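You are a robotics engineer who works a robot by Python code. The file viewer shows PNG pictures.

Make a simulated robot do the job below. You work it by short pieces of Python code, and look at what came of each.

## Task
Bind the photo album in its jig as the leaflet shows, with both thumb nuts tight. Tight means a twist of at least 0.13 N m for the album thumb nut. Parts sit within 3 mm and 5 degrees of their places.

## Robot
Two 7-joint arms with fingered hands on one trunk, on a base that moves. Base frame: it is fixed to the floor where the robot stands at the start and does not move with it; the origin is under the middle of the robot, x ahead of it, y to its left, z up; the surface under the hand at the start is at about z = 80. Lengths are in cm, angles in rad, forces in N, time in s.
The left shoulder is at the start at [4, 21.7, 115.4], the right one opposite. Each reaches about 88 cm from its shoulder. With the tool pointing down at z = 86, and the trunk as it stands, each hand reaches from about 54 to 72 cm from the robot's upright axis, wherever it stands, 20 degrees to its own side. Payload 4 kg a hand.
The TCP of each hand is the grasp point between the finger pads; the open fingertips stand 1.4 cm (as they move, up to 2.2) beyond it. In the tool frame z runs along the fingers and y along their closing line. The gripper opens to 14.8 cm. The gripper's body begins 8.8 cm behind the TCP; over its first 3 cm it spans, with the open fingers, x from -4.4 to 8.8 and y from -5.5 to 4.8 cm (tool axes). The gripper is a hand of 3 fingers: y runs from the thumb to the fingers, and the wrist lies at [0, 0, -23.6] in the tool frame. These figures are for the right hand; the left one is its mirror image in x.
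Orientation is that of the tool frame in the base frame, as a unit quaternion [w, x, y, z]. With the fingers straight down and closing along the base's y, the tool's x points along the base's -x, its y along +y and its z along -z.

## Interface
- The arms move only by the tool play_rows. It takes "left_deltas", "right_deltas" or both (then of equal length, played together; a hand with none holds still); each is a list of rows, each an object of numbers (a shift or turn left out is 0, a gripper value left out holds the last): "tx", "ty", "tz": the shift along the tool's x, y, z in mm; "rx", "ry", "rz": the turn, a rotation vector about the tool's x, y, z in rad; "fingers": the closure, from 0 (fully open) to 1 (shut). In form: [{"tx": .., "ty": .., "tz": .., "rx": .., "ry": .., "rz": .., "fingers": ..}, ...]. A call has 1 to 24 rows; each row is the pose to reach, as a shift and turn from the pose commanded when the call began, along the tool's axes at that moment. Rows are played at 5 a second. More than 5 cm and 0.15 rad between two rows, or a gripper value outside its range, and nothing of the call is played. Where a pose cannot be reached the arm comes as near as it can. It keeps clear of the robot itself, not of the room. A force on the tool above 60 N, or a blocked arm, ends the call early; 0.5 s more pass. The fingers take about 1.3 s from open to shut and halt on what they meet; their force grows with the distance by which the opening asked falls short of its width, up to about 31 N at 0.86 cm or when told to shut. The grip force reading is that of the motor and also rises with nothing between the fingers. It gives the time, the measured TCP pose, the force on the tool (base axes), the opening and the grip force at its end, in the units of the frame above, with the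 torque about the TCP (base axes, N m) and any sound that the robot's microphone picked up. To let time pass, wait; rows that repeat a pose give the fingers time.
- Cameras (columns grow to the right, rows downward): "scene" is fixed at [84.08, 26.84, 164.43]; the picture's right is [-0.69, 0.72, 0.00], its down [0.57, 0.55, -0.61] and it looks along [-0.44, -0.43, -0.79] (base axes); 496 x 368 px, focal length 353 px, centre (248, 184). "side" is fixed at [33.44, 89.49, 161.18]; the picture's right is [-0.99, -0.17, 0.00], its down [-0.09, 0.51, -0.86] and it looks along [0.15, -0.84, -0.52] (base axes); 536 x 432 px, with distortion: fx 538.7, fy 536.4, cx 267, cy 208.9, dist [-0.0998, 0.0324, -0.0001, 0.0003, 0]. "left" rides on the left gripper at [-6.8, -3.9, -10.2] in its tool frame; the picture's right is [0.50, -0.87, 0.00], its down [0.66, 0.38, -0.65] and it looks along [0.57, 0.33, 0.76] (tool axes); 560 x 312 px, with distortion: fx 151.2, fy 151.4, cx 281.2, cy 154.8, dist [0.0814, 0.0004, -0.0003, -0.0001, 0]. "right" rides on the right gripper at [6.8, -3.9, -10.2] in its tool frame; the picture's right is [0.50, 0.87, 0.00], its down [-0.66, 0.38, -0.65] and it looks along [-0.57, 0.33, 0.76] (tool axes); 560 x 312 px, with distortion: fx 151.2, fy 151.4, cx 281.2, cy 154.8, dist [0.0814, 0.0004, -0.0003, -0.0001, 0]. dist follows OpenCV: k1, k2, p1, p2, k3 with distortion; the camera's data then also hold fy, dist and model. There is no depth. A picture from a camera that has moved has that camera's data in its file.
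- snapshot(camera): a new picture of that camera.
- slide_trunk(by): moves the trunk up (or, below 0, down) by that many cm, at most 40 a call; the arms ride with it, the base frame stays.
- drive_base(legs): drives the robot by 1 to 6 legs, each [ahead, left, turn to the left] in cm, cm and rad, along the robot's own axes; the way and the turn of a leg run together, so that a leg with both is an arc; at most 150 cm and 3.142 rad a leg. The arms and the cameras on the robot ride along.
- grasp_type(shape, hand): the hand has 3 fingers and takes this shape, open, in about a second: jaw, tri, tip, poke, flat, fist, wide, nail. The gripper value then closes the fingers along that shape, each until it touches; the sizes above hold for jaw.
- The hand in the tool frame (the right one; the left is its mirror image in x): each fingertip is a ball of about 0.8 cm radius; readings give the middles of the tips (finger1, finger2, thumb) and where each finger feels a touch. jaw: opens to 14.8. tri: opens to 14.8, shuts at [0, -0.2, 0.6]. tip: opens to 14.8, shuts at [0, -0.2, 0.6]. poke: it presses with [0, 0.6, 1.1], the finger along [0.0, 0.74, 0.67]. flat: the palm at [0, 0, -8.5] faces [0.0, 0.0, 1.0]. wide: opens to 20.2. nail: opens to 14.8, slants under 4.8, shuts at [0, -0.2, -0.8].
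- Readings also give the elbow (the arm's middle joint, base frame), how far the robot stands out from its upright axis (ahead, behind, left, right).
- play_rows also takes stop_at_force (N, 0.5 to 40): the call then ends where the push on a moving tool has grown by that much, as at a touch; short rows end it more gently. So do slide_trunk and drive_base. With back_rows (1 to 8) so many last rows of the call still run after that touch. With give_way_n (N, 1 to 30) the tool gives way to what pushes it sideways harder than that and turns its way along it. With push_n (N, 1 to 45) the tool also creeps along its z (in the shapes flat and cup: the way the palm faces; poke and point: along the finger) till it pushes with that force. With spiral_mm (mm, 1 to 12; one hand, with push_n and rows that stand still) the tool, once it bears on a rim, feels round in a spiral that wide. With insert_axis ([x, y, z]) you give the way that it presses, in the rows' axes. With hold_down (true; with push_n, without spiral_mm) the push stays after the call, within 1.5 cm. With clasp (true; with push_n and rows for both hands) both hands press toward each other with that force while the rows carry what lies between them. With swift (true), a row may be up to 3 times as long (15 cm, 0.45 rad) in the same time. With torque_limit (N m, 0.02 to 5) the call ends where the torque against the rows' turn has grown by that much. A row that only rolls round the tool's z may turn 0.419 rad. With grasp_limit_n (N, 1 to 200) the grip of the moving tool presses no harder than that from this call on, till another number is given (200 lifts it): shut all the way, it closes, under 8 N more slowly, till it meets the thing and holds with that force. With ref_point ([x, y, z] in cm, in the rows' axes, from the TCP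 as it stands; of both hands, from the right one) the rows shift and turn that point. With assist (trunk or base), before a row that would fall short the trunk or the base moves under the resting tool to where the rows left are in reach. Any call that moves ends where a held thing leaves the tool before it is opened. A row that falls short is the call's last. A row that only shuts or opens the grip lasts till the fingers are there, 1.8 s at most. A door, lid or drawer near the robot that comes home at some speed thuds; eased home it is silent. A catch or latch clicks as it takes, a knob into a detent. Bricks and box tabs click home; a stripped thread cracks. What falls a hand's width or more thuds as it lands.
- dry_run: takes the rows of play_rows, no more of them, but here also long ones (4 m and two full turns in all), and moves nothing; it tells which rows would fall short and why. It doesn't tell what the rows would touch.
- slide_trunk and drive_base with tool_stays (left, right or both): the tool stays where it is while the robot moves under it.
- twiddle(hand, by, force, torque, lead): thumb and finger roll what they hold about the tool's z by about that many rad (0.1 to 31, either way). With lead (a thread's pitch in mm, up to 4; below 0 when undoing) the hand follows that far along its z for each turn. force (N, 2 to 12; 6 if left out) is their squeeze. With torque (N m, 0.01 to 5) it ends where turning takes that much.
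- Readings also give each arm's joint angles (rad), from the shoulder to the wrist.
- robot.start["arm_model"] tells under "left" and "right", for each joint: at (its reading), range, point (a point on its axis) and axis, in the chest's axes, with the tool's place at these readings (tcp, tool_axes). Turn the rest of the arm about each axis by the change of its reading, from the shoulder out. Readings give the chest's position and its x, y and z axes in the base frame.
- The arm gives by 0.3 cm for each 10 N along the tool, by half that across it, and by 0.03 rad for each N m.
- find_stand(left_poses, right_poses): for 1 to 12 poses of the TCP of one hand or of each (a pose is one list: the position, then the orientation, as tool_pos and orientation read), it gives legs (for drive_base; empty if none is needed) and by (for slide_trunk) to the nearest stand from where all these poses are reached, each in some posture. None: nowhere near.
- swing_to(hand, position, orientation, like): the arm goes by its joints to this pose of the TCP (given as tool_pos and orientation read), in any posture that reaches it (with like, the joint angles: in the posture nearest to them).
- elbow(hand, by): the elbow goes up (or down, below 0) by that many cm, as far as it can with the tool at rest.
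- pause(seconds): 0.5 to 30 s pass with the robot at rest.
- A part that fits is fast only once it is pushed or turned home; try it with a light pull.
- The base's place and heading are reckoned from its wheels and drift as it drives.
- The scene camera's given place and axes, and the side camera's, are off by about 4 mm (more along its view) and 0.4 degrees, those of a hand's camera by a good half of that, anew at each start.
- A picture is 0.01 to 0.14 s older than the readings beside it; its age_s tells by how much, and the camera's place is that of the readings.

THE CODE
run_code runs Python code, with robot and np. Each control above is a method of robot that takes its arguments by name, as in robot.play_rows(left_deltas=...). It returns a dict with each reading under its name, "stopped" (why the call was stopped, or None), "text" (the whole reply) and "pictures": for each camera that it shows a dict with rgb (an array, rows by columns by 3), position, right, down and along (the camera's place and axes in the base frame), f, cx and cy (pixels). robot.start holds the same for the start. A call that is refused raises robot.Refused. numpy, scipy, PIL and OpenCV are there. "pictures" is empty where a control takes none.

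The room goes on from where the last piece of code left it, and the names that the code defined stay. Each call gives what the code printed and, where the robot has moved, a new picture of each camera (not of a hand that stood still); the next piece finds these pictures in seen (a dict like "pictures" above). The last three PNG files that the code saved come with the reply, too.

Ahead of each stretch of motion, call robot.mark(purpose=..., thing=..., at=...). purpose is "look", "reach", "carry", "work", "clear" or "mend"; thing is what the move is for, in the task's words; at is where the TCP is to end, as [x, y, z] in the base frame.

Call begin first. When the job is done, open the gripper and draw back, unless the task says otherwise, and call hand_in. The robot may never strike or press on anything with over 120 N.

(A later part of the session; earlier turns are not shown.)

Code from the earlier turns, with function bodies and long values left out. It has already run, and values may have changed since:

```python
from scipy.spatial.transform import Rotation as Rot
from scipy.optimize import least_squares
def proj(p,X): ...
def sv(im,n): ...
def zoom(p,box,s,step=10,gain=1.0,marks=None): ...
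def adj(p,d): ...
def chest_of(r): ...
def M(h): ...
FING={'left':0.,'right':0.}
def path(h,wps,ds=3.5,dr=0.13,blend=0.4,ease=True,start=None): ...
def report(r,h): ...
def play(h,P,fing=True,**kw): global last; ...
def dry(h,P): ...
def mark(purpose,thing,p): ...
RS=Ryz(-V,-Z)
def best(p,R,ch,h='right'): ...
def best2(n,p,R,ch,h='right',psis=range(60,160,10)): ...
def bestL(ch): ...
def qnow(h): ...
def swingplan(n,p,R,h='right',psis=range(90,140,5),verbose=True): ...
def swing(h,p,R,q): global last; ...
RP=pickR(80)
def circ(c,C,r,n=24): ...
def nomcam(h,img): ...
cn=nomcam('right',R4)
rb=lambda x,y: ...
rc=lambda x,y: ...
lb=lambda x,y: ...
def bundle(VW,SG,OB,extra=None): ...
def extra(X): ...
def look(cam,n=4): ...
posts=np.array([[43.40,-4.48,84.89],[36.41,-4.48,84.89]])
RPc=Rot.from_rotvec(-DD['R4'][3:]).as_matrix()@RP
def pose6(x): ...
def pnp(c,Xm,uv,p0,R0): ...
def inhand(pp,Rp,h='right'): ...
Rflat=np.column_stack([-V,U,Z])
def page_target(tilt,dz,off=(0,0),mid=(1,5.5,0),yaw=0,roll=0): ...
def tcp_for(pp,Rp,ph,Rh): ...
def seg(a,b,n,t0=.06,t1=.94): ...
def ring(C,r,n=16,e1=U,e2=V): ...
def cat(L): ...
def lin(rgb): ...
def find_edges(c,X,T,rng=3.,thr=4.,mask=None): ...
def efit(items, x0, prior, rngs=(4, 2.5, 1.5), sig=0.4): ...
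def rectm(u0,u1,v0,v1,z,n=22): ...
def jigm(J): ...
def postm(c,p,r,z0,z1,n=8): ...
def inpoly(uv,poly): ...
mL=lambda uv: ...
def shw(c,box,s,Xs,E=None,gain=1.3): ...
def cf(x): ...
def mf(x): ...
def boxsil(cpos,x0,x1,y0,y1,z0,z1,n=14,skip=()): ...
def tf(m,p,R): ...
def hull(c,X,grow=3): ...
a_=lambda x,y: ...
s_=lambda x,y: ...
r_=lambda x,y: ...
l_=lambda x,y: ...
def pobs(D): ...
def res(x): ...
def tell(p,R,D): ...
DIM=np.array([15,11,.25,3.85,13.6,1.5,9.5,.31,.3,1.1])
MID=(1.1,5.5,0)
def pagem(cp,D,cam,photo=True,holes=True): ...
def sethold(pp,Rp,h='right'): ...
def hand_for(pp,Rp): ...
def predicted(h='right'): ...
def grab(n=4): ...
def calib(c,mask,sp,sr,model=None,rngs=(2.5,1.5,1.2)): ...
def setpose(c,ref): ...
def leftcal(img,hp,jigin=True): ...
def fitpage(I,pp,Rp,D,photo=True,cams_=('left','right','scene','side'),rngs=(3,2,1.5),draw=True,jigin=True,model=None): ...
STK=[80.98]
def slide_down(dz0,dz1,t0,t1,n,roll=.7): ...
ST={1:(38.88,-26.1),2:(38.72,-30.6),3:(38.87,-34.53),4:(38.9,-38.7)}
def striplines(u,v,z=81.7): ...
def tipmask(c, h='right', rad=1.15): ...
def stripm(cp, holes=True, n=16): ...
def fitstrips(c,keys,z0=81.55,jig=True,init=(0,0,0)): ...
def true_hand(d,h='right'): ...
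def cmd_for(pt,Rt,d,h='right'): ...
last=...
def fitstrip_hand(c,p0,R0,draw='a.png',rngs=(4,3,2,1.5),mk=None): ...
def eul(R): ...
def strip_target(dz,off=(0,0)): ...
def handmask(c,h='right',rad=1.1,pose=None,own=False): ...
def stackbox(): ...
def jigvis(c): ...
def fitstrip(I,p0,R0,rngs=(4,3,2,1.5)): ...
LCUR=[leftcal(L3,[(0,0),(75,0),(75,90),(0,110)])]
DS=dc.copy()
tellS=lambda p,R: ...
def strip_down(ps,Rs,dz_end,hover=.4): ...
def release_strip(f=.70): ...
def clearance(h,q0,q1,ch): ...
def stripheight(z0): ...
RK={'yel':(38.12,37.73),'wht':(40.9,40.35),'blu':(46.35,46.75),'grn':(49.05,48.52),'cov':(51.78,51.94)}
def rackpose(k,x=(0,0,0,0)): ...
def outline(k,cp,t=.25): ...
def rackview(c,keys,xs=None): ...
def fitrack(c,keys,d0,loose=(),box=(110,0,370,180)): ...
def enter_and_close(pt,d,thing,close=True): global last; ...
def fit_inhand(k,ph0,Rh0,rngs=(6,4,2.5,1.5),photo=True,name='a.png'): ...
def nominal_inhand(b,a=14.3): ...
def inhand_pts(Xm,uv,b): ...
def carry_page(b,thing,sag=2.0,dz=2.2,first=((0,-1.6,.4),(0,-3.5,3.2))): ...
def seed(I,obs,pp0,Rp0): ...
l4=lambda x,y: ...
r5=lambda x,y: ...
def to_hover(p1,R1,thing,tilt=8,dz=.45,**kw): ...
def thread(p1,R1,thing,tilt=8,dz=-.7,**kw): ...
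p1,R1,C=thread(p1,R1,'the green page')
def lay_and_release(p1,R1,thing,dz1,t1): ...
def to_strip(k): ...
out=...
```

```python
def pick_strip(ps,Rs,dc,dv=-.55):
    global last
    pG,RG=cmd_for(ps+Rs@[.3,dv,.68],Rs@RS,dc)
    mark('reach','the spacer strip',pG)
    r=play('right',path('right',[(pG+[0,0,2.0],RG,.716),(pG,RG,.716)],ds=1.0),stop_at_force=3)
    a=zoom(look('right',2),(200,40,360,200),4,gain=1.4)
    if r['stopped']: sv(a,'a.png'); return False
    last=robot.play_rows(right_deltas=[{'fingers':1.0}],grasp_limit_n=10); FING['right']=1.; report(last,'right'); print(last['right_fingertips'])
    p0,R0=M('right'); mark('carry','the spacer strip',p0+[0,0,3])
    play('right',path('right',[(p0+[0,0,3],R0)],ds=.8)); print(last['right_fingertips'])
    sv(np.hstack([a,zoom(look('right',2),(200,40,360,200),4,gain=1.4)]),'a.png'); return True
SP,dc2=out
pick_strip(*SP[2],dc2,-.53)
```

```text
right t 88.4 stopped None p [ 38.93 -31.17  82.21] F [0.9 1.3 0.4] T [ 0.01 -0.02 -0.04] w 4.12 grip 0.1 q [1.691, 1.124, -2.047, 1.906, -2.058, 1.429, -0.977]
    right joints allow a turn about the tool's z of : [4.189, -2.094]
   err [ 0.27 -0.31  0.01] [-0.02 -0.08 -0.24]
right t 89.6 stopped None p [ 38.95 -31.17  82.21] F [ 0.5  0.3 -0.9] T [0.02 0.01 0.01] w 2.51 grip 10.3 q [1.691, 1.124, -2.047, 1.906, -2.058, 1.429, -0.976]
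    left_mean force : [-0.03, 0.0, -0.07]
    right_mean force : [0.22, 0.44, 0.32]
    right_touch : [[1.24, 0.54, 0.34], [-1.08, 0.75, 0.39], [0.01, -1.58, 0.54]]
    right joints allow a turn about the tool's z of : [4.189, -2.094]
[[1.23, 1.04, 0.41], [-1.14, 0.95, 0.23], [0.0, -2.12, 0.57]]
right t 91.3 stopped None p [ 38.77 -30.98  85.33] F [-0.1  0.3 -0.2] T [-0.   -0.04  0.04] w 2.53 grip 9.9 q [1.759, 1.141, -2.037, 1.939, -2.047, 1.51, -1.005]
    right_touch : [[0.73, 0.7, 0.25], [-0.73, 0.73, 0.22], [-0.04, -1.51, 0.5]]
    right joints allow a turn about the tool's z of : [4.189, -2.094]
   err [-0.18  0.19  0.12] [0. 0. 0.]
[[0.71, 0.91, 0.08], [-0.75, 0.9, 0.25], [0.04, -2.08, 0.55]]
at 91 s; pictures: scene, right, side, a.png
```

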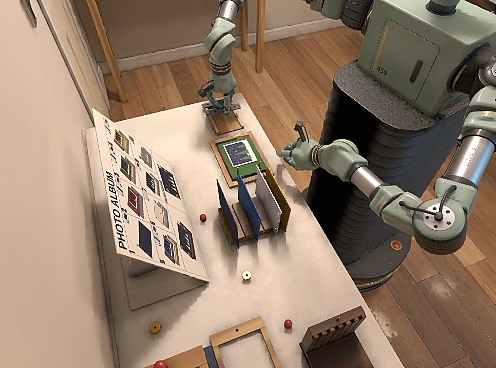

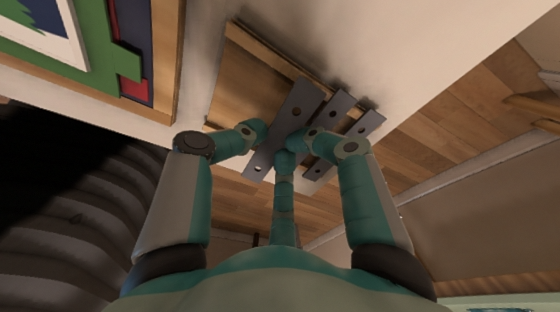

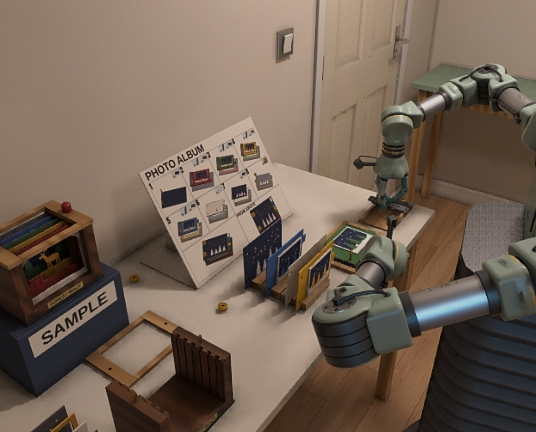

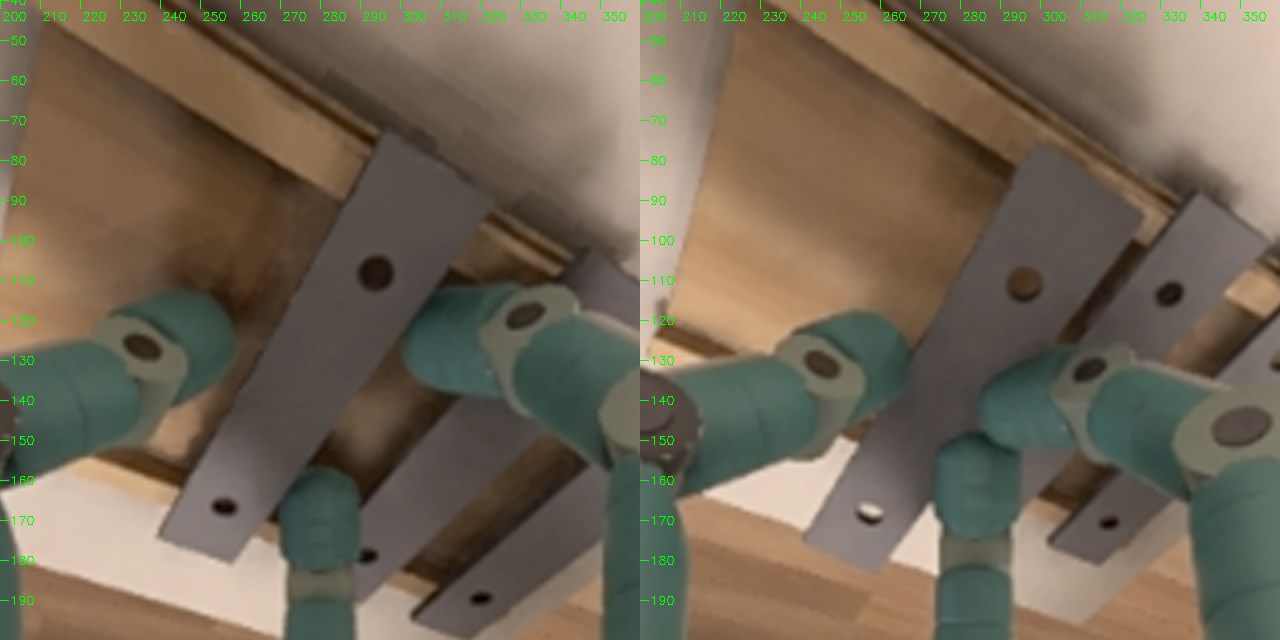

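```python
def strip_inhand(uv):
    # uv: far hole, near hole, far-left, far-right, near-left, near-right corners
    Xs=[[3.5,0,.15],[-3.5,0,.15],[5.5,1.1,.15],[5.5,-1.1,.15],[-5.5,1.1,.15],[-5.5,-1.1,.15]]
    ph,Rh=pnp(cn,Xs,uv,np.array([-.3,-.6,.5]),RS.T); print(ph.round(2),eul(RS@Rh)); return ph,Rh
def carry_strip(ph,Rh):
    e=Rot.from_matrix(RS@Rh).as_euler('xyz'); Rl=RS.T@Rot.from_euler('xyz',[0,e[1]*.7,e[2]]).as_matrix()
    pH,RH=tcp_for(*strip_target(.95),ph,Rl); pH=pH+[-.05,.3,.1]; print(pH)
    p0,_=M('right')
    P=path('right',[((39.5,p0[1]+4,89),RH),(pH+[0,-1,2.8],RH),(pH,RH)],ds=2.8)
    if dry('right',P):
        mark('carry','the spacer strip',pH); play('right',P); print(last['right_fingertips'])
    I={c:look(c,5) for c in ('left','right')}; pt,Rt=true_hand(DS)
    return I,pt+Rt@ph,Rt@Rh
ph,Rh=strip_inhand((np.array([(1024,284),(870,513),(1037,140),(1146,213),(803,541),(877,575)])-[640,0])/4+[200,40])
DS=np.r_[.08,-.35,-.05,0,0,0]
I,ps,Rs=carry_strip(ph,Rh); tellS(ps,Rs)
ps,Rs,x=fitstrip(I,ps,Rs,rngs=(5,3,2,1.5))
```

```text
res [ 0.1 -0.5  0.2  0.  -0.2 -0.1  0.1  0.5 -0.2  0.2  0.1 -0.1]
[-0.37 -0.5   0.54] [-6.2 -0.2  0.3]
[40.223 -4.689 86.476]
dry: 12 every row is in reach
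right t 94.9 stopped None p [40.22 -4.78 86.48] F [ 1.1 -0.4  0.9] T [-0.03  0.01  0.02] w 2.52 grip 9.7 q [1.649, 0.492, -1.85, 1.735, -2.009, 1.567, -0.583]
    right_touch : [[0.75, 0.72, 0.2], [-0.72, 0.76, 0.31], [0.01, -1.47, 0.52]]
    right joints allow a turn about the tool's z of : [4.189, -2.443]
   err [-0.   -0.09  0.  ] [ 0.25 -0.23  0.15]
[[0.71, 0.91, 0.08], [-0.73, 0.91, 0.18], [0.04, -2.08, 0.55]]
pred [[0.04, -0.13, 1.02], [0.02, -0.16, 0.99]] [-6.  -0.3  0.1]
fit 243 0.17 0.86 dL [-0.01  0.06  0.02] dR [ 0.47 -0.13 -0.29] [-0.36  1.06 -0.16] tipsL [[58.1, 87.2], [162.5, 118.8]]
holes - tips [[0.24, 0.01, 0.78], [0.22, 0.07, 0.83]] [-4.   0.4 -0.6] sd [0.02 0.01 0.03]
at 95 s; pictures: scene, right, side, a.png
```

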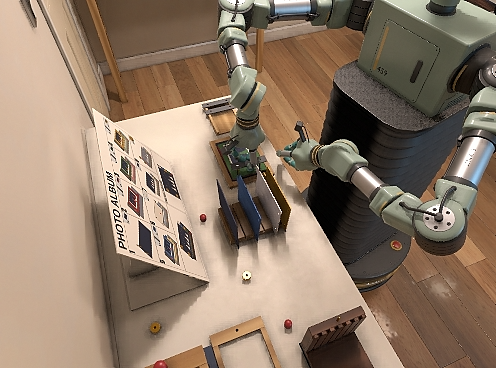

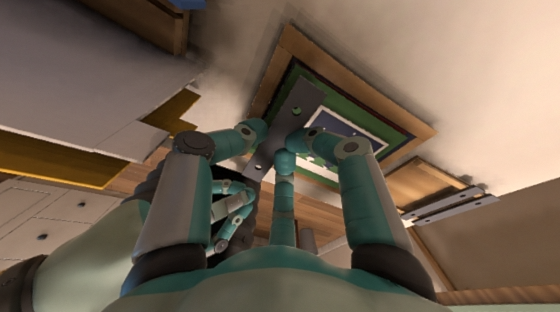

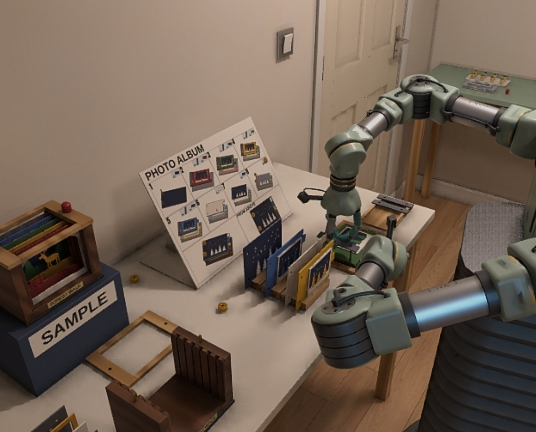

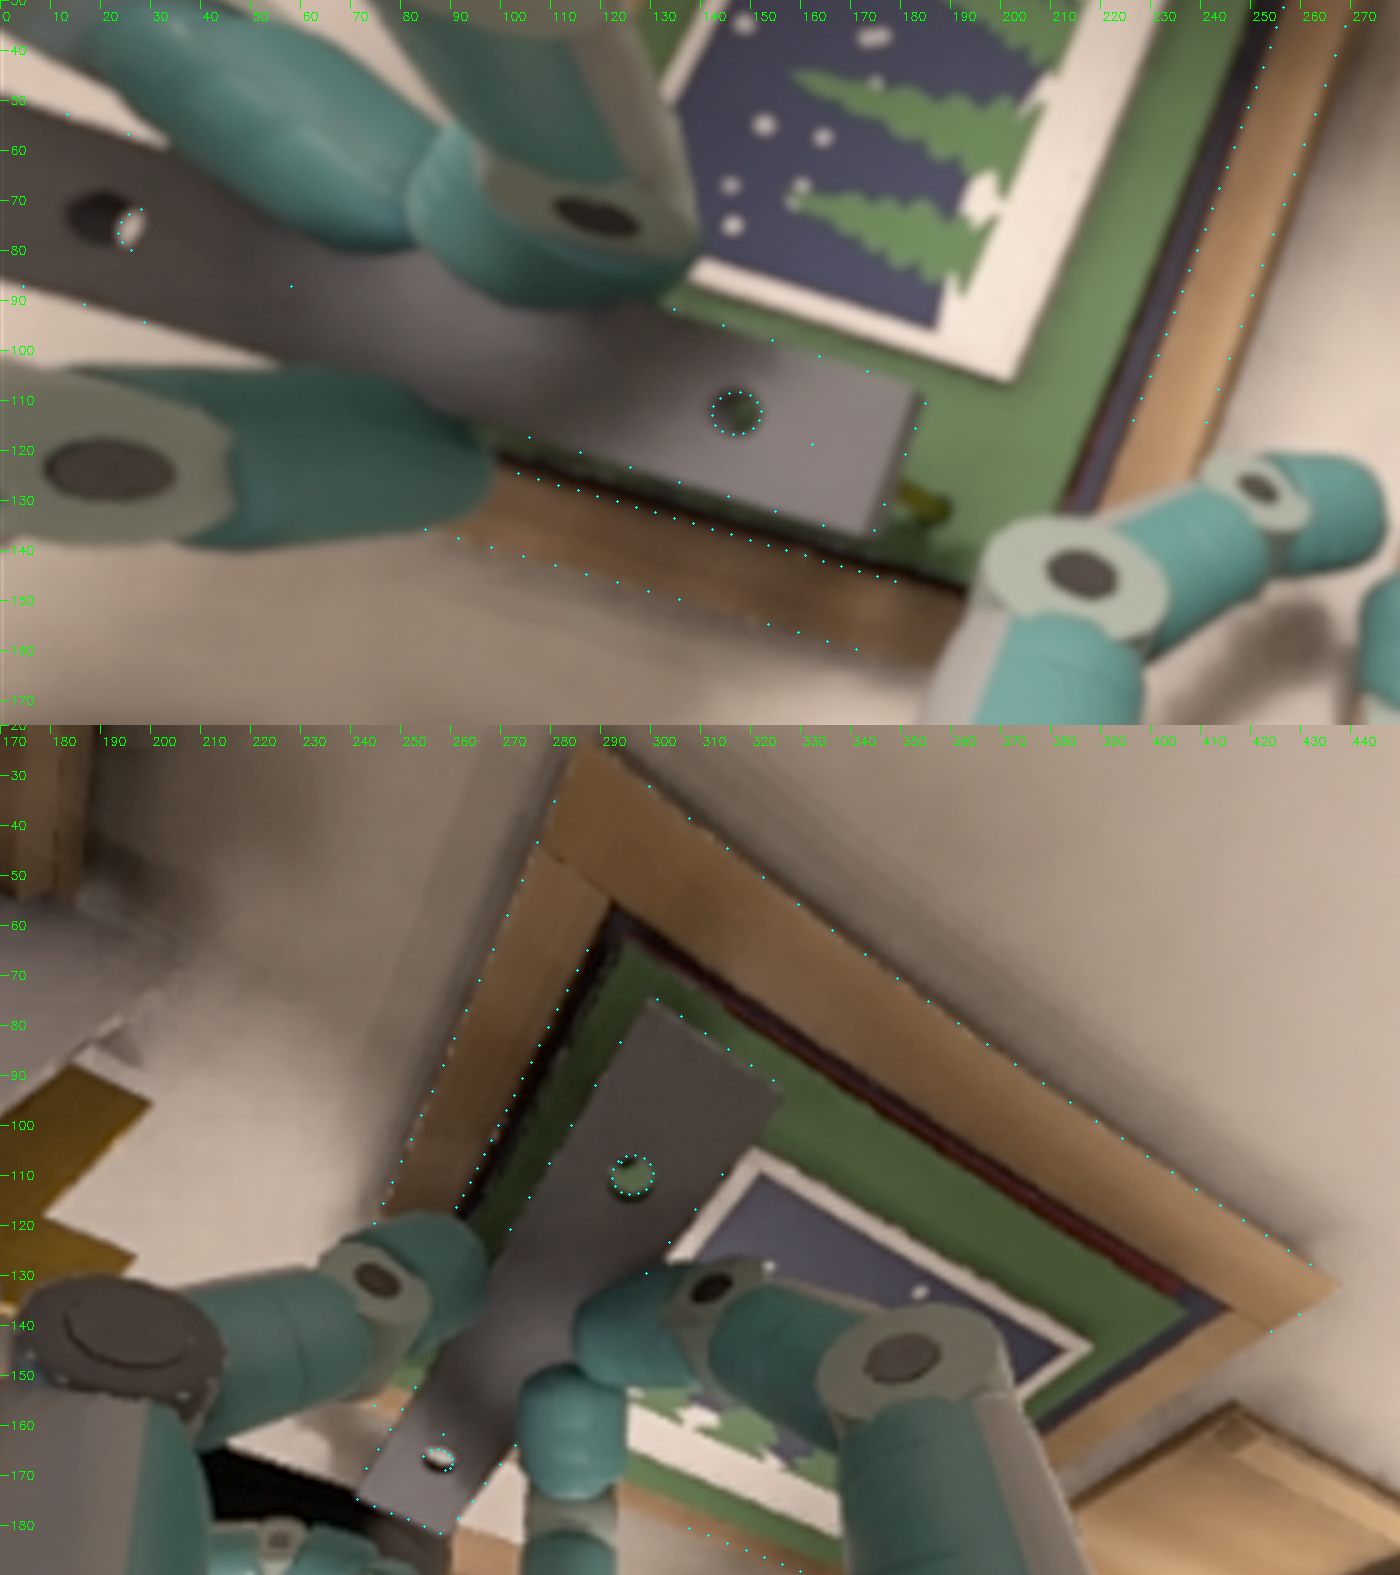

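```python
def seed_strip(I,ph,Rh,lf,ln):
    # strip pose in the hand is known from the right camera; the left camera's hole centres fix the hand's offset
    cL=setpose(I['left'],LCUR[0]); cR=I['right']; mk=handmask(cR,own=True); hs=hull(cR,stackbox(),1.5); jm=jigvis(cR)
    d,inf=efit([(lambda x:adj(cR,x),lambda x:jm,lambda uv:mk(uv)&~inpoly(uv,hs))],DS,lambda x:np.r_[(x[:3]-DS[:3])/.2,x[3:]/.004],rngs=(4,2.5,1.5))
    pt,Rt=true_hand(d); ps,Rs=pt+Rt@ph,Rt@Rh; print('right only',d[:3].round(2),np.degrees(d[3:]).round(2)); tellS(ps,Rs)
    def res(x):
        R=Rot.from_rotvec(x[3:]).as_matrix()@Rs; H=np.array([ps+x[:3]+R@[s*3.5,0,.15] for s in(1,-1)])
        return np.r_[((proj(cL,H)-[lf,ln])/.4).ravel(),x[:3]/.12,x[3:]/.012]
    s=least_squares(res,np.zeros(6)); x=s.x; ps,Rs=ps+x[:3],Rot.from_rotvec(x[3:]).as_matrix()@Rs; print(s.fun[:4].round(1)); tellS(ps,Rs)
    return ps,Rs,d
ps,Rs,d=seed_strip(I,ph,Rh,(21,73.7),(147.1,112.4))
DS_=DS; DS=d; ps,Rs,x=fitstrip(I,ps,Rs,rngs=(1.5,1.3)); DS=DS_
```

```text
right only [ 0.17 -0.18 -0.2 ] [-0.21 -0.03 -0.14]
pred [[0.13, 0.02, 0.88], [0.11, 0.0, 0.84]] [-6.2 -0.3  0. ]
[ 0.2  0.2 -0.2 -0.2]
pred [[0.15, 0.01, 1.09], [0.13, 0.01, 0.94]] [-6.2 -1.3 -0.1]
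fit 249 0.15 0.86 dL [-0.01  0.07  0.02] dR [ 0.32 -0.11 -0.32] [-0.47  0.52 -0.1 ] tipsL [[58.2, 87.1], [162.6, 118.7]]
holes - tips [[0.25, 0.07, 1.09], [0.23, 0.08, 0.83]] [-5.3 -2.1 -0.2] sd [0.02 0.01 0.03]
at 95 s; pictures: a.png
```

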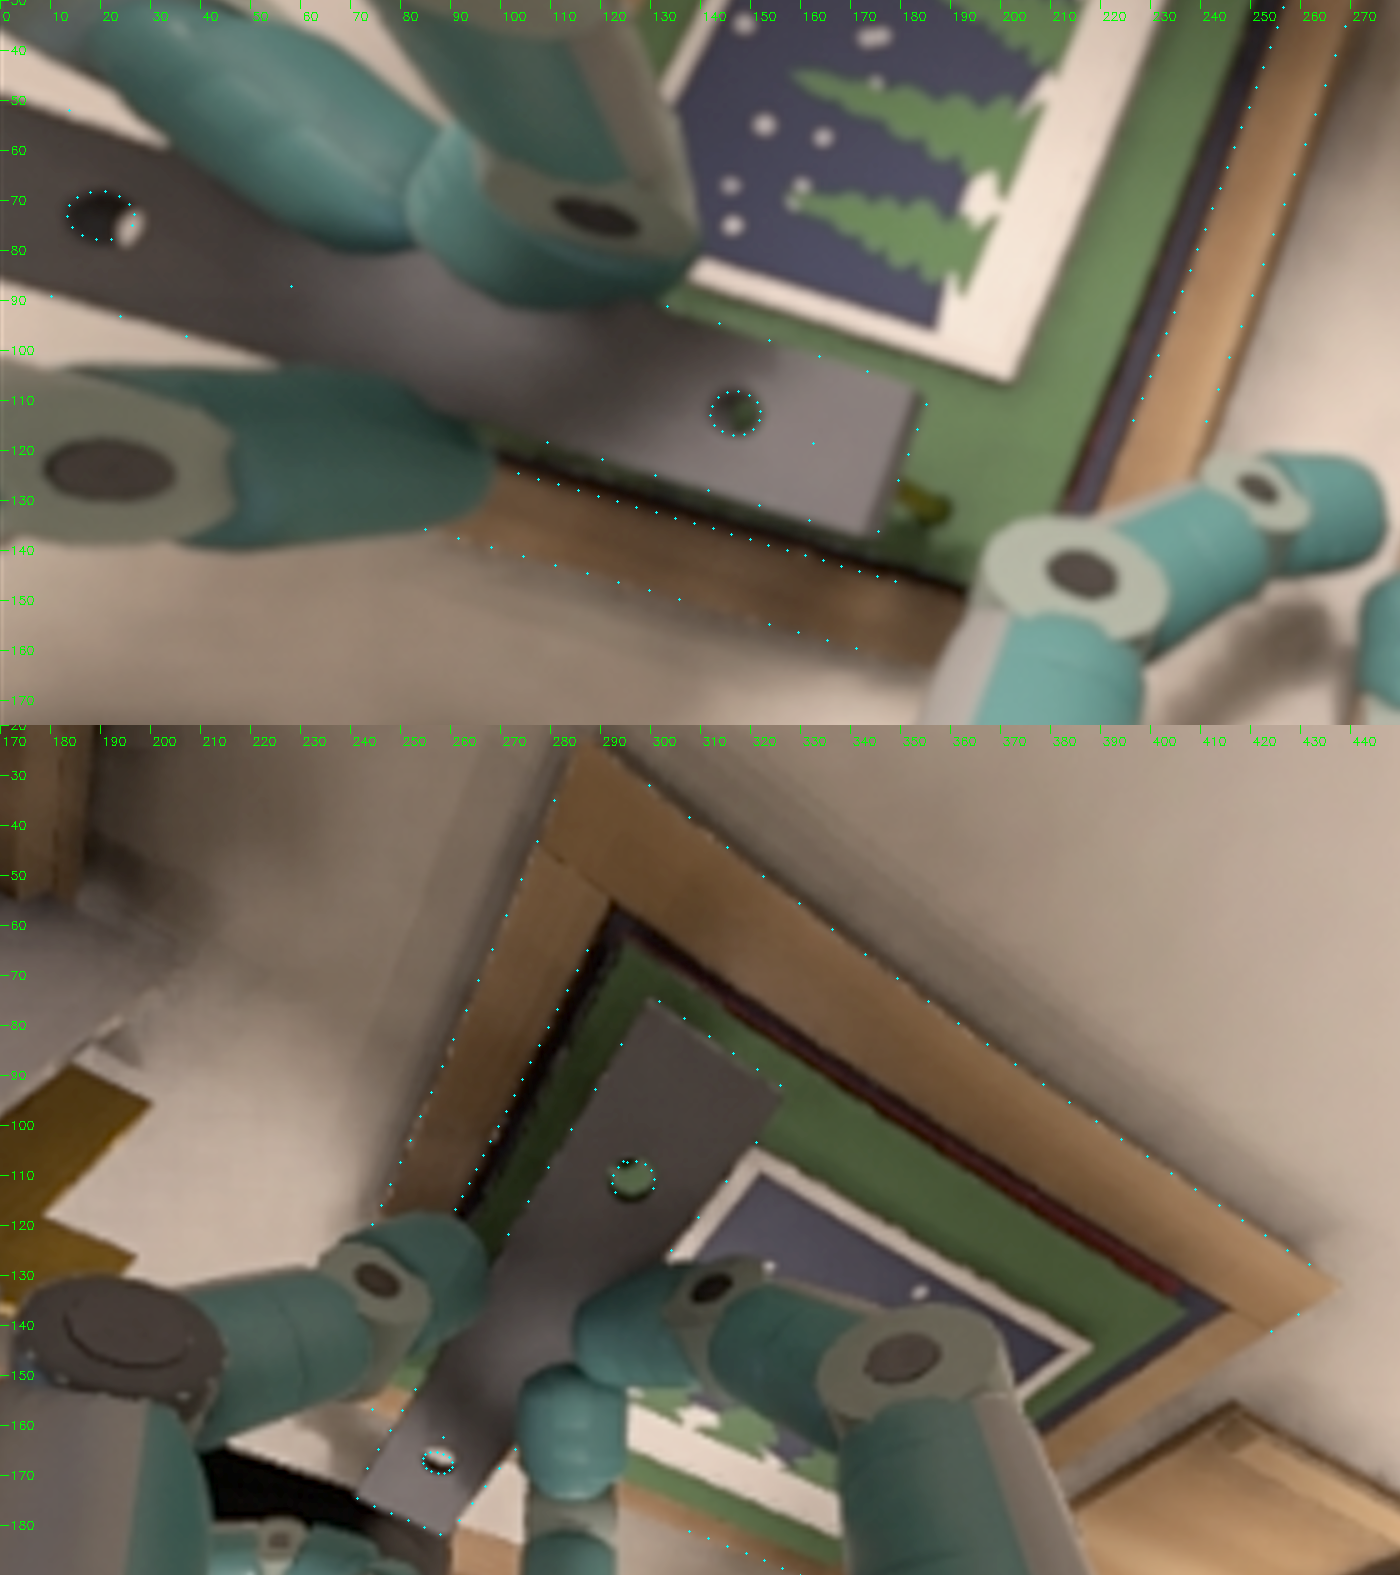

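```python
ps=np.r_[posts.mean(0)]+[.19,.04,.96]; Rs=Rot.from_euler('xyz',[-5.5,-1.0,-.15],degrees=True).as_matrix()
def strip_down(ps,Rs,dz_end,hover=.4):
    e=Rot.from_matrix(Rs).as_euler('xyz'); Rl=Rot.from_euler('xyz',[0,e[1],e[2]]).as_matrix()
    sethold(ps,Rl); w1=hand_for(*strip_target(hover)); w2=hand_for(*strip_target(-.5)); w3=hand_for(*strip_target(dz_end))
    mark('carry','the spacer strip',w3[0])
    P=[(*w1,1.),(*w1,1.)]+path('right',[w2],ds=.3,start=(*w1,1.),ease=False)+path('right',[w3],ds=.5,start=(*w2,1.),ease=False)
    r=play('right',P,stop_at_force=3)
    sv(np.vstack([zoom(look('left',3),(0,30,280,175),4,gain=1.4),zoom(look('right',3),(170,20,450,190),4,gain=1.4)]),'a.png'); return r
r=strip_down(ps,Rs,-2.0); print(last['right_fingertips'])
```

```text
right t 97.5 stopped None p [39.96 -4.83 83.42] F [-0.6 -0.4  0.4] T [-0.01 -0.04  0.02] w 2.55 grip 9.6 q [1.592, 0.483, -1.864, 1.705, -2.023, 1.531, -0.583]
    right_touch : [[0.66, 0.7, 0.23], [-0.66, 0.75, 0.19], [0.0, -1.5, 0.56]]
    right joints allow a turn about the tool's z of : [4.014, -2.443]
   err [-0.09 -0.01 -0.1 ] [-0.14  0.14 -0.37]
[[0.71, 0.91, 0.08], [-0.73, 0.91, 0.18], [0.04, -2.08, 0.55]]
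at 97 s; pictures: scene, right, side, a.png
```

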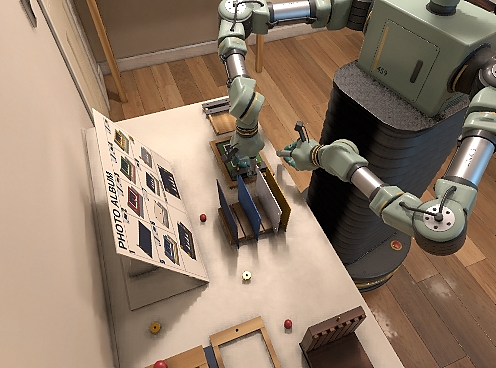

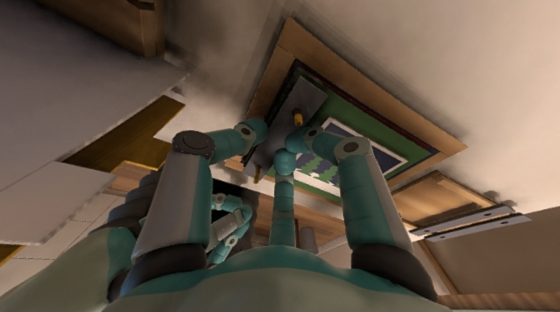

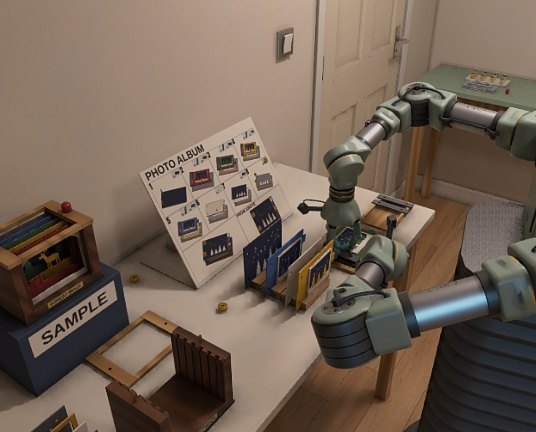

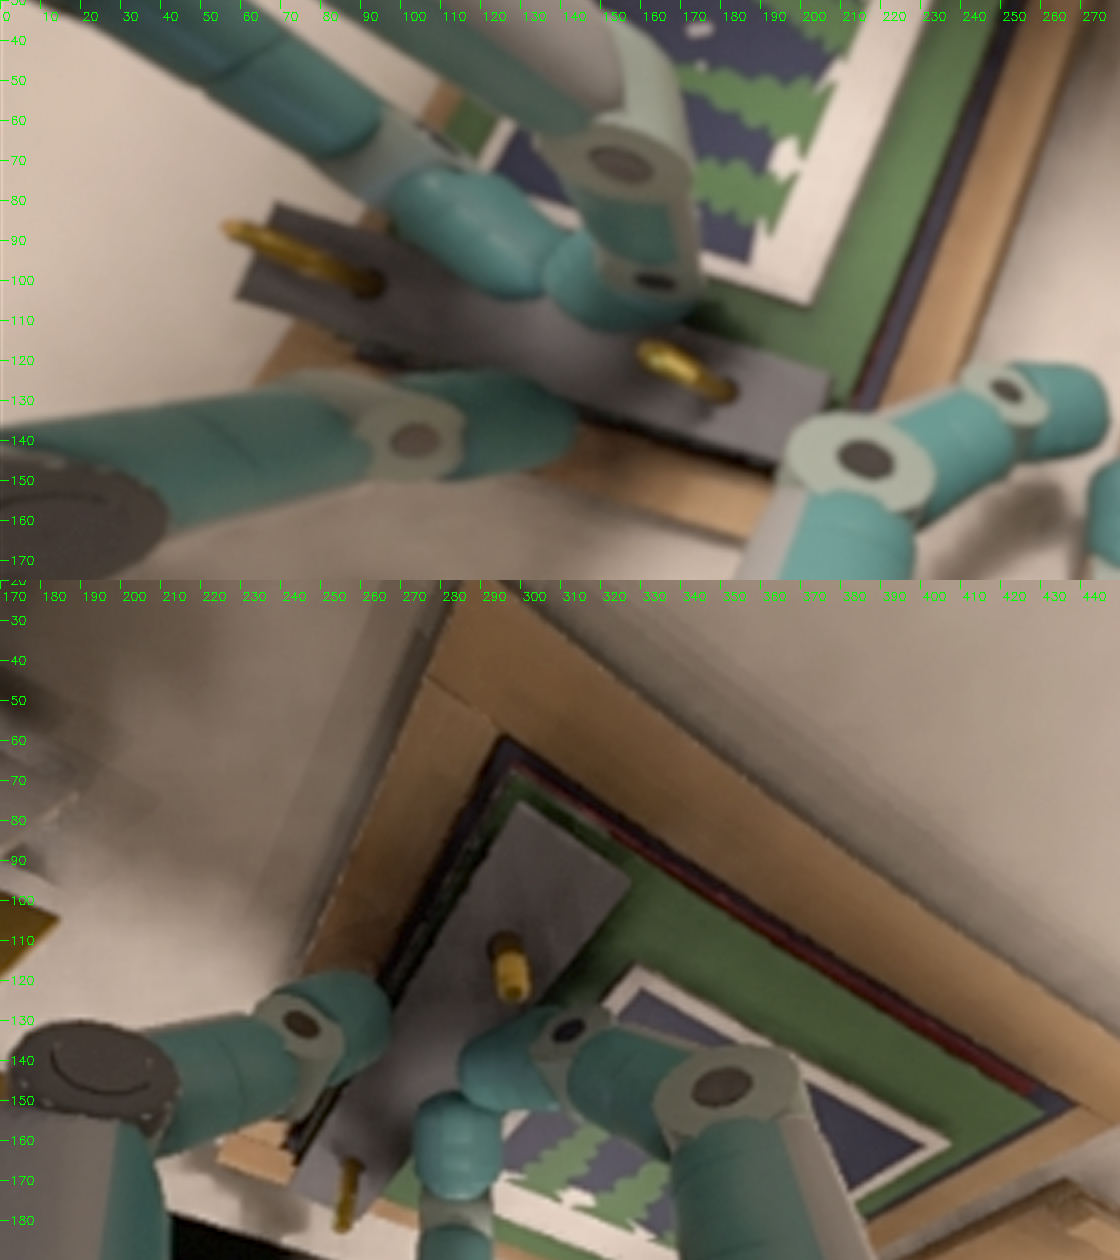

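```python
release_strip(.72); STK[0]=82.25
stripheight(82.1)
sv(zoom(look('left',3),(0,0,290,180),4,gain=1.4),'a.png')
def handballs(p,R,h,r=1.55):
    B=[]
    for a in (-90,30,150):
        e=np.array([np.cos(np.radians(a)),np.sin(np.radians(a)),0]); J=[e*r+[0,0,.6],e*(r+1.25)+[0,0,-1.1],e*(4.75+(r-1.3)*.33)+[0,0,-3.7],e*3.6+[0,0,-9]]
        for x0,x1 in zip(J[:-1],J[1:]): B+=[(x0+(x1-x0)*k,.95) for k in np.linspace(0,1,5)]
    B+=[(np.array([0,0,z]),rr) for z,rr in((-11.5,4.8),(-16,3.8),(-23.6,5.5))]+[(np.array([7.3*(1 if h=='right' else -1),-4.2,-11.]),1.9)]
    return np.array([p+R@b for b,_ in B]),np.array([b for _,b in B])
BL=handballs(*M('left'),'left',1.3)
def gap(p,R):
    B=handballs(p,R,'right'); d=np.linalg.norm(B[0][:,None]-BL[0][None],axis=2)-B[1][:,None]-BL[1][None]; i,j=np.unravel_index(d.argmin(),d.shape); return d.min().round(1),B[0][i].round(1),BL[0][j].round(1)
for zg in (84.8,86.0,88.3):
    print(zg,[gap(np.array([38.3,3.24,zg])-s*RP[:,2],RP) for s in (0,3.4,6,9)])
for d in ((0,-2,1),(0,-4,3.5),(0,-8,6)): print(gap(np.array([38.3,3.24,86])+d,RP),gap(np.array([38.3,3.24,88.3])+d,RP))
```

```text
right t 100.1 stopped None p [ 41.47 -11.71  92.51] F [ 0.8 -0.2  0. ] T [ 0.02 -0.01  0.  ] w 2.97 grip 0.0 q [1.787, 0.667, -1.862, 1.782, -1.92, 1.658, -0.778]
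    right joints allow a turn about the tool's z of : [4.363, -2.269]
   err [0.01 0.12 0.09] [ 0.14 -0.09 -0.  ]
left cal [0.01 0.05 0.03] [ 0.   -0.01  0.02] 52 0.07 tips [[57.4, 87.5], [162.1, 119.1]]
strip at [39.9  -4.54 82.07] [0.4 0.3 0.3] 34 0.07
84.8 [(np.float64(2.2), array([33.8, -1.7, 85.7]), array([30.7, -2.7, 88.1])), (np.float64(1.6), array([33.5, -3.8, 86. ]), array([30.3, -3.2, 87.5])), (np.float64(2.6), array([33.5, -6.3, 86.5]), array([29.9, -3.6, 86.9])), (np.float64(4.4), array([35. , -7.3, 86.7]), array([29.9, -3.6, 86.9]))]
86.0 [(np.float64(1.6), array([33.8, -1.7, 86.9]), array([30.7, -2.7, 88.1])), (np.float64(1.2), array([33.5, -3.8, 87.2]), array([30.7, -2.7, 88.1])), (np.float64(2.5), array([34. , -5.7, 87.6]), array([30.3, -3.2, 87.5])), (np.float64(4.4), array([35.5, -6.7, 87.8]), array([30.7, -2.7, 88.1]))]
88.3 [(np.float64(1.5), array([33.8, -1.7, 89.2]), array([30.7, -2.7, 88.1])), (np.float64(1.4), array([33.5, -3.8, 89.5]), array([30.7, -2.7, 88.1])), (np.float64(2.8), array([34.5, -5. , 89.8]), array([30.7, -2.7, 88.1])), (np.float64(4.6), array([35.8, -6.3, 90. ]), array([30.7, -2.7, 88.1]))]
(np.float64(1.0), array([33.5, -2.4, 87.6]), array([30.7, -2.7, 88.1])) (np.float64(1.4), array([33.5, -2.4, 89.9]), array([30.7, -2.7, 88.1]))
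(np.float64(1.9), array([33.5, -4.4, 90.1]), array([30.7, -2.7, 88.1])) (np.float64(3.5), array([33.5, -4.4, 92.4]), array([30.7, -2.7, 88.1]))
(np.float64(5.1), array([35.5, -5.8, 92.2]), array([30.7, -2.7, 88.1])) (np.float64(6.7), array([35.8, -5.4, 94.4]), array([30.7, -2.7, 88.1]))
at 100 s; pictures: scene, right, side, a.png
```

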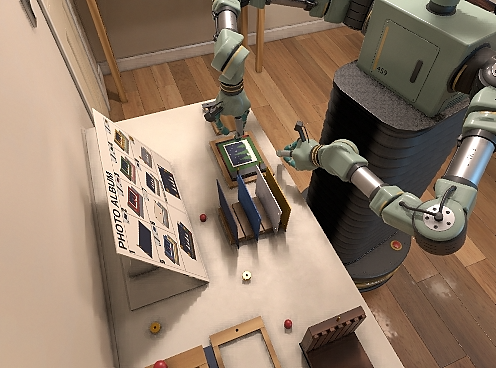

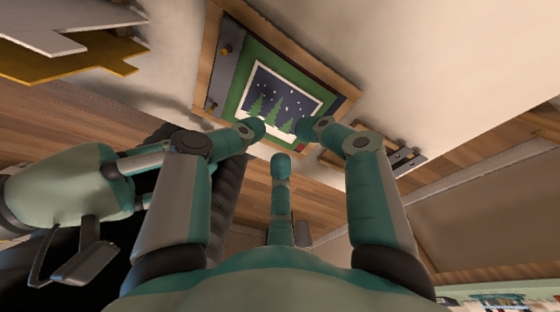

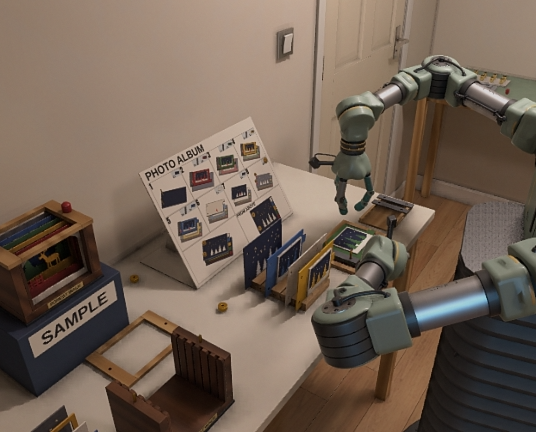

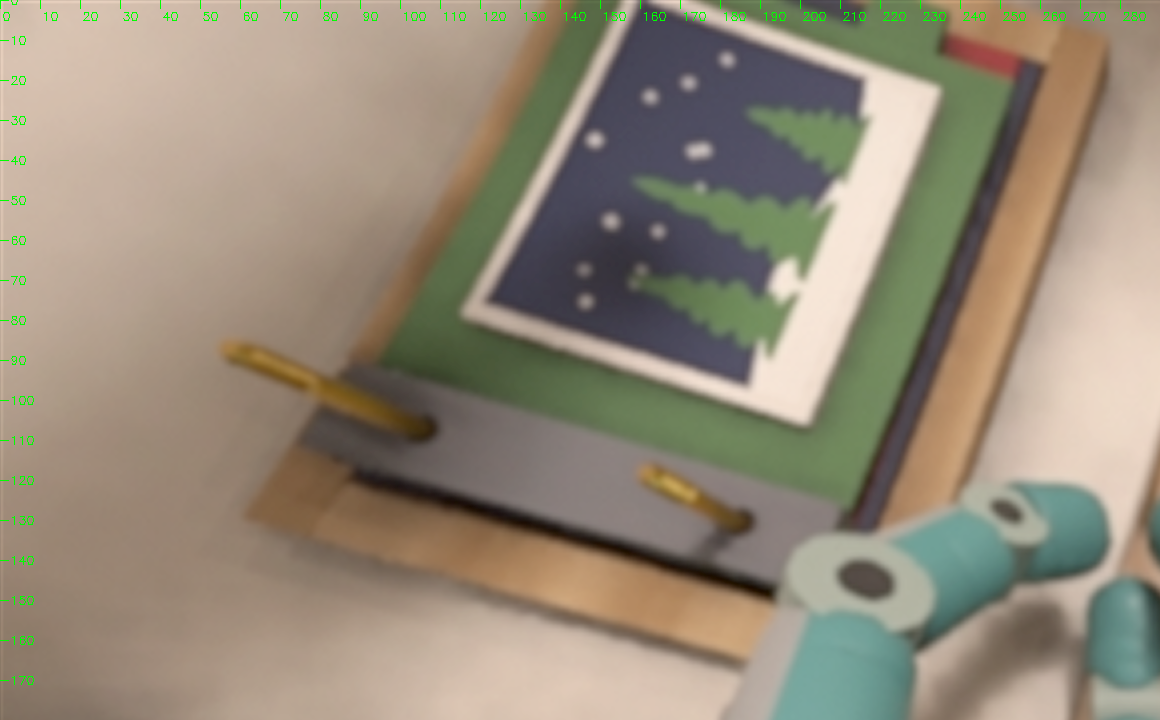

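```python
OFF=np.array([-.25,.45,.08])
def to_page(pG,thing,pe):
    pe=np.array(pe,float); q1=swingplan('pre',pe,RPc,verbose=False,psis=range(115,135,5)); cl_=clearance('right',qnow('right'),q1,chest_of(last)); print(cl_)
    if min(cl_.values())<1.5: print('too near'); return False
    pPre=np.array(pG)+OFF-3.6*RP[:,2]
    mark('reach',thing,pPre)
    swing('right',pe,RPc,q1)
    P=path('right',[(pPre-3*RP[:,2]+[0,0,.9],RPc,.86),(pPre,RPc,.895)],ds=1.6)
    dry('right',P+[(np.array(pG)+OFF,RPc,.895)])
    if dry('right',P): play('right',P,stop_at_force=5); print(last['right_fingertips']); return True
RK['blu']=(46.3,45.85); RK['wht']=(40.9,40.28); del RK['grn']
if to_page([38.35,3.2,86.4],'the yellow page',[41,-11,91.5]):
    RKP,dg=fitrack(look('right',6),list(RK),np.r_[.16,-.4,-.08,np.radians([0,-.3,-.27])],loose=('wht','blu'),box=(180,0,440,180))
```

```text
{'rack': np.float64(6.6), 'jig': np.float64(3.6), 'posts': np.float64(5.6), 'strips': np.float64(6.0), 'table': np.float64(5.9), 'leaf': np.float64(6.6), 'lhand': np.float64(6.6)}
right t 105.1 stopped None p [ 40.91 -11.01  91.52] F [-0.2  0.4 -0.4] T [-0.02 -0.01 -0.02] w 2.97 grip 0.0 q [1.525, 1.037, -2.175, 1.646, -2.539, -0.932, -0.492]
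dry: 10 every row is in reach
dry: 9 every row is in reach
right t 110.7 stopped None p [38.19  0.04 87.24] F [-0.8 -0.  -0.5] T [-0.01 -0.03  0.03] w 1.42 grip 0.1 q [1.325, 0.843, -2.018, 1.717, -2.466, -0.614, -0.796]
    right joints allow a turn about the tool's z of : [4.014, -2.443]
   err [ 0.09 -0.06  0.13] [-0.01  0.13  0.  ]
[[1.24, 0.75, 0.62], [-1.44, 0.87, 0.52], [-0.01, -1.68, 0.61]]
103 0.14 0.94 cam [ 0.19 -0.43 -0.27] [ 0.03  0.03 -0.23]
yel [ 0.02 -0.01 -0.   -0.  ] edge at b=5.2, 7.6: [37.92  3.07 85.94] [37.83  3.07 88.33]
wht [ 0.25 -0.21 -0.69  0.  ] edge at b=5.2, 7.6: [40.65  2.38 85.92] [40.41  2.38 88.3 ]
blu [-0.06  0.02  0.06 -0.  ] edge at b=5.2, 7.6: [46.05  3.13 85.94] [45.97  3.13 88.34]
cov [-0.03  0.01  0.    0.  ] edge at b=5.2, 7.6: [51.85  3.07 85.94] [51.9   3.07 88.34]
true TCP [38.41 -0.4  86.97] [0.3 0.4 0.1]
at 111 s; pictures: scene, right, side, a.png
```

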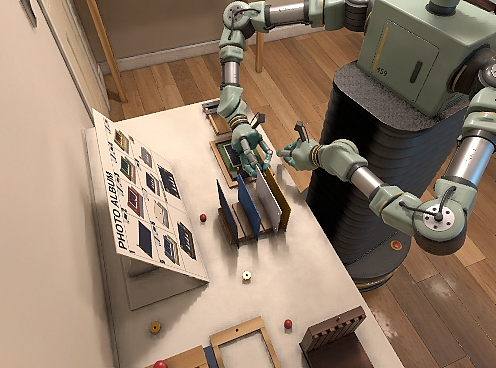

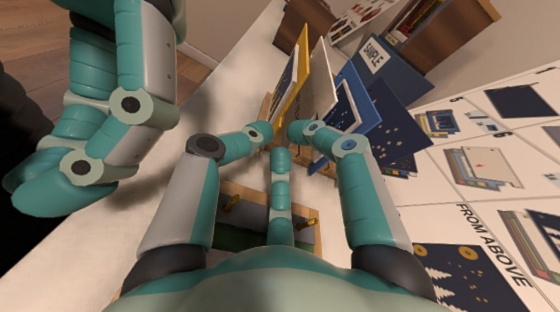

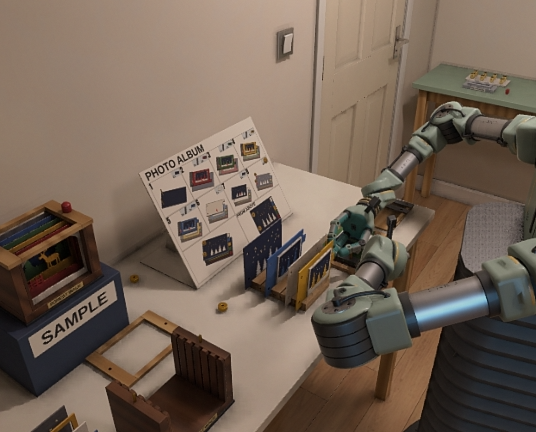

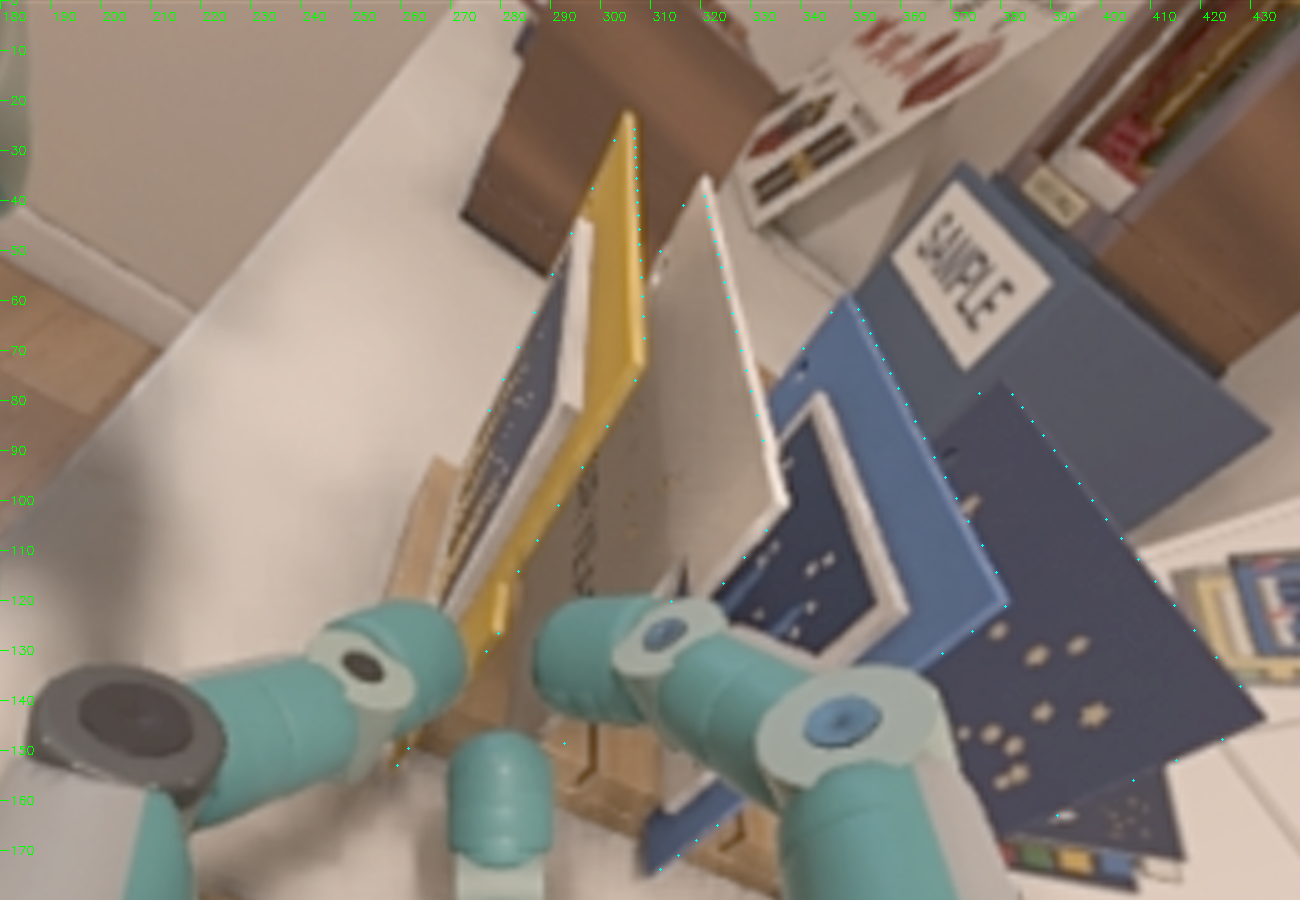

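```python
enter_and_close([38.36,3.15,86.35],dg,'the yellow page')
sv(zoom(look('right',4),(200,0,370,210),5,gain=1.5),'b.png')
```

```text
right t 112.7 stopped None p [37.97  3.78 86.56] F [0.4 0.4 0.9] T [-0.01 -0.    0.01] w 1.51 grip 0.1 q [1.286, 0.764, -1.969, 1.702, -2.449, -0.532, -0.857]
    right joints allow a turn about the tool's z of : [4.189, -2.443]
   err [-0.16  0.19 -0.06] [ 0.06 -0.02  0.09]
[[1.24, 0.75, 0.62], [-1.44, 0.87, 0.52], [-0.01, -1.68, 0.61]]
right t 113.7 stopped None p [37.95  3.79 86.57] F [ 0.1 -0.9 -0.8] T [0.   0.   0.04] w 0.42 grip 4.6 q [1.286, 0.764, -1.969, 1.703, -2.449, -0.532, -0.857]
    left_mean force : [0.0, 0.0, 0.1]
    right_mean force : [-0.07, -0.02, -0.11]
    right_touch : [[0.43, 0.02, 0.7], [-0.37, 0.16, 0.61], [0.11, -0.8, 0.97]]
    right joints allow a turn about the tool's z of : [4.189, -2.443]
[[0.71, 0.44, 0.49], [-0.7, 0.5, 0.66], [-0.09, -1.08, 0.6]]
at 114 s; pictures: scene, right, side, a.png, b.png
```

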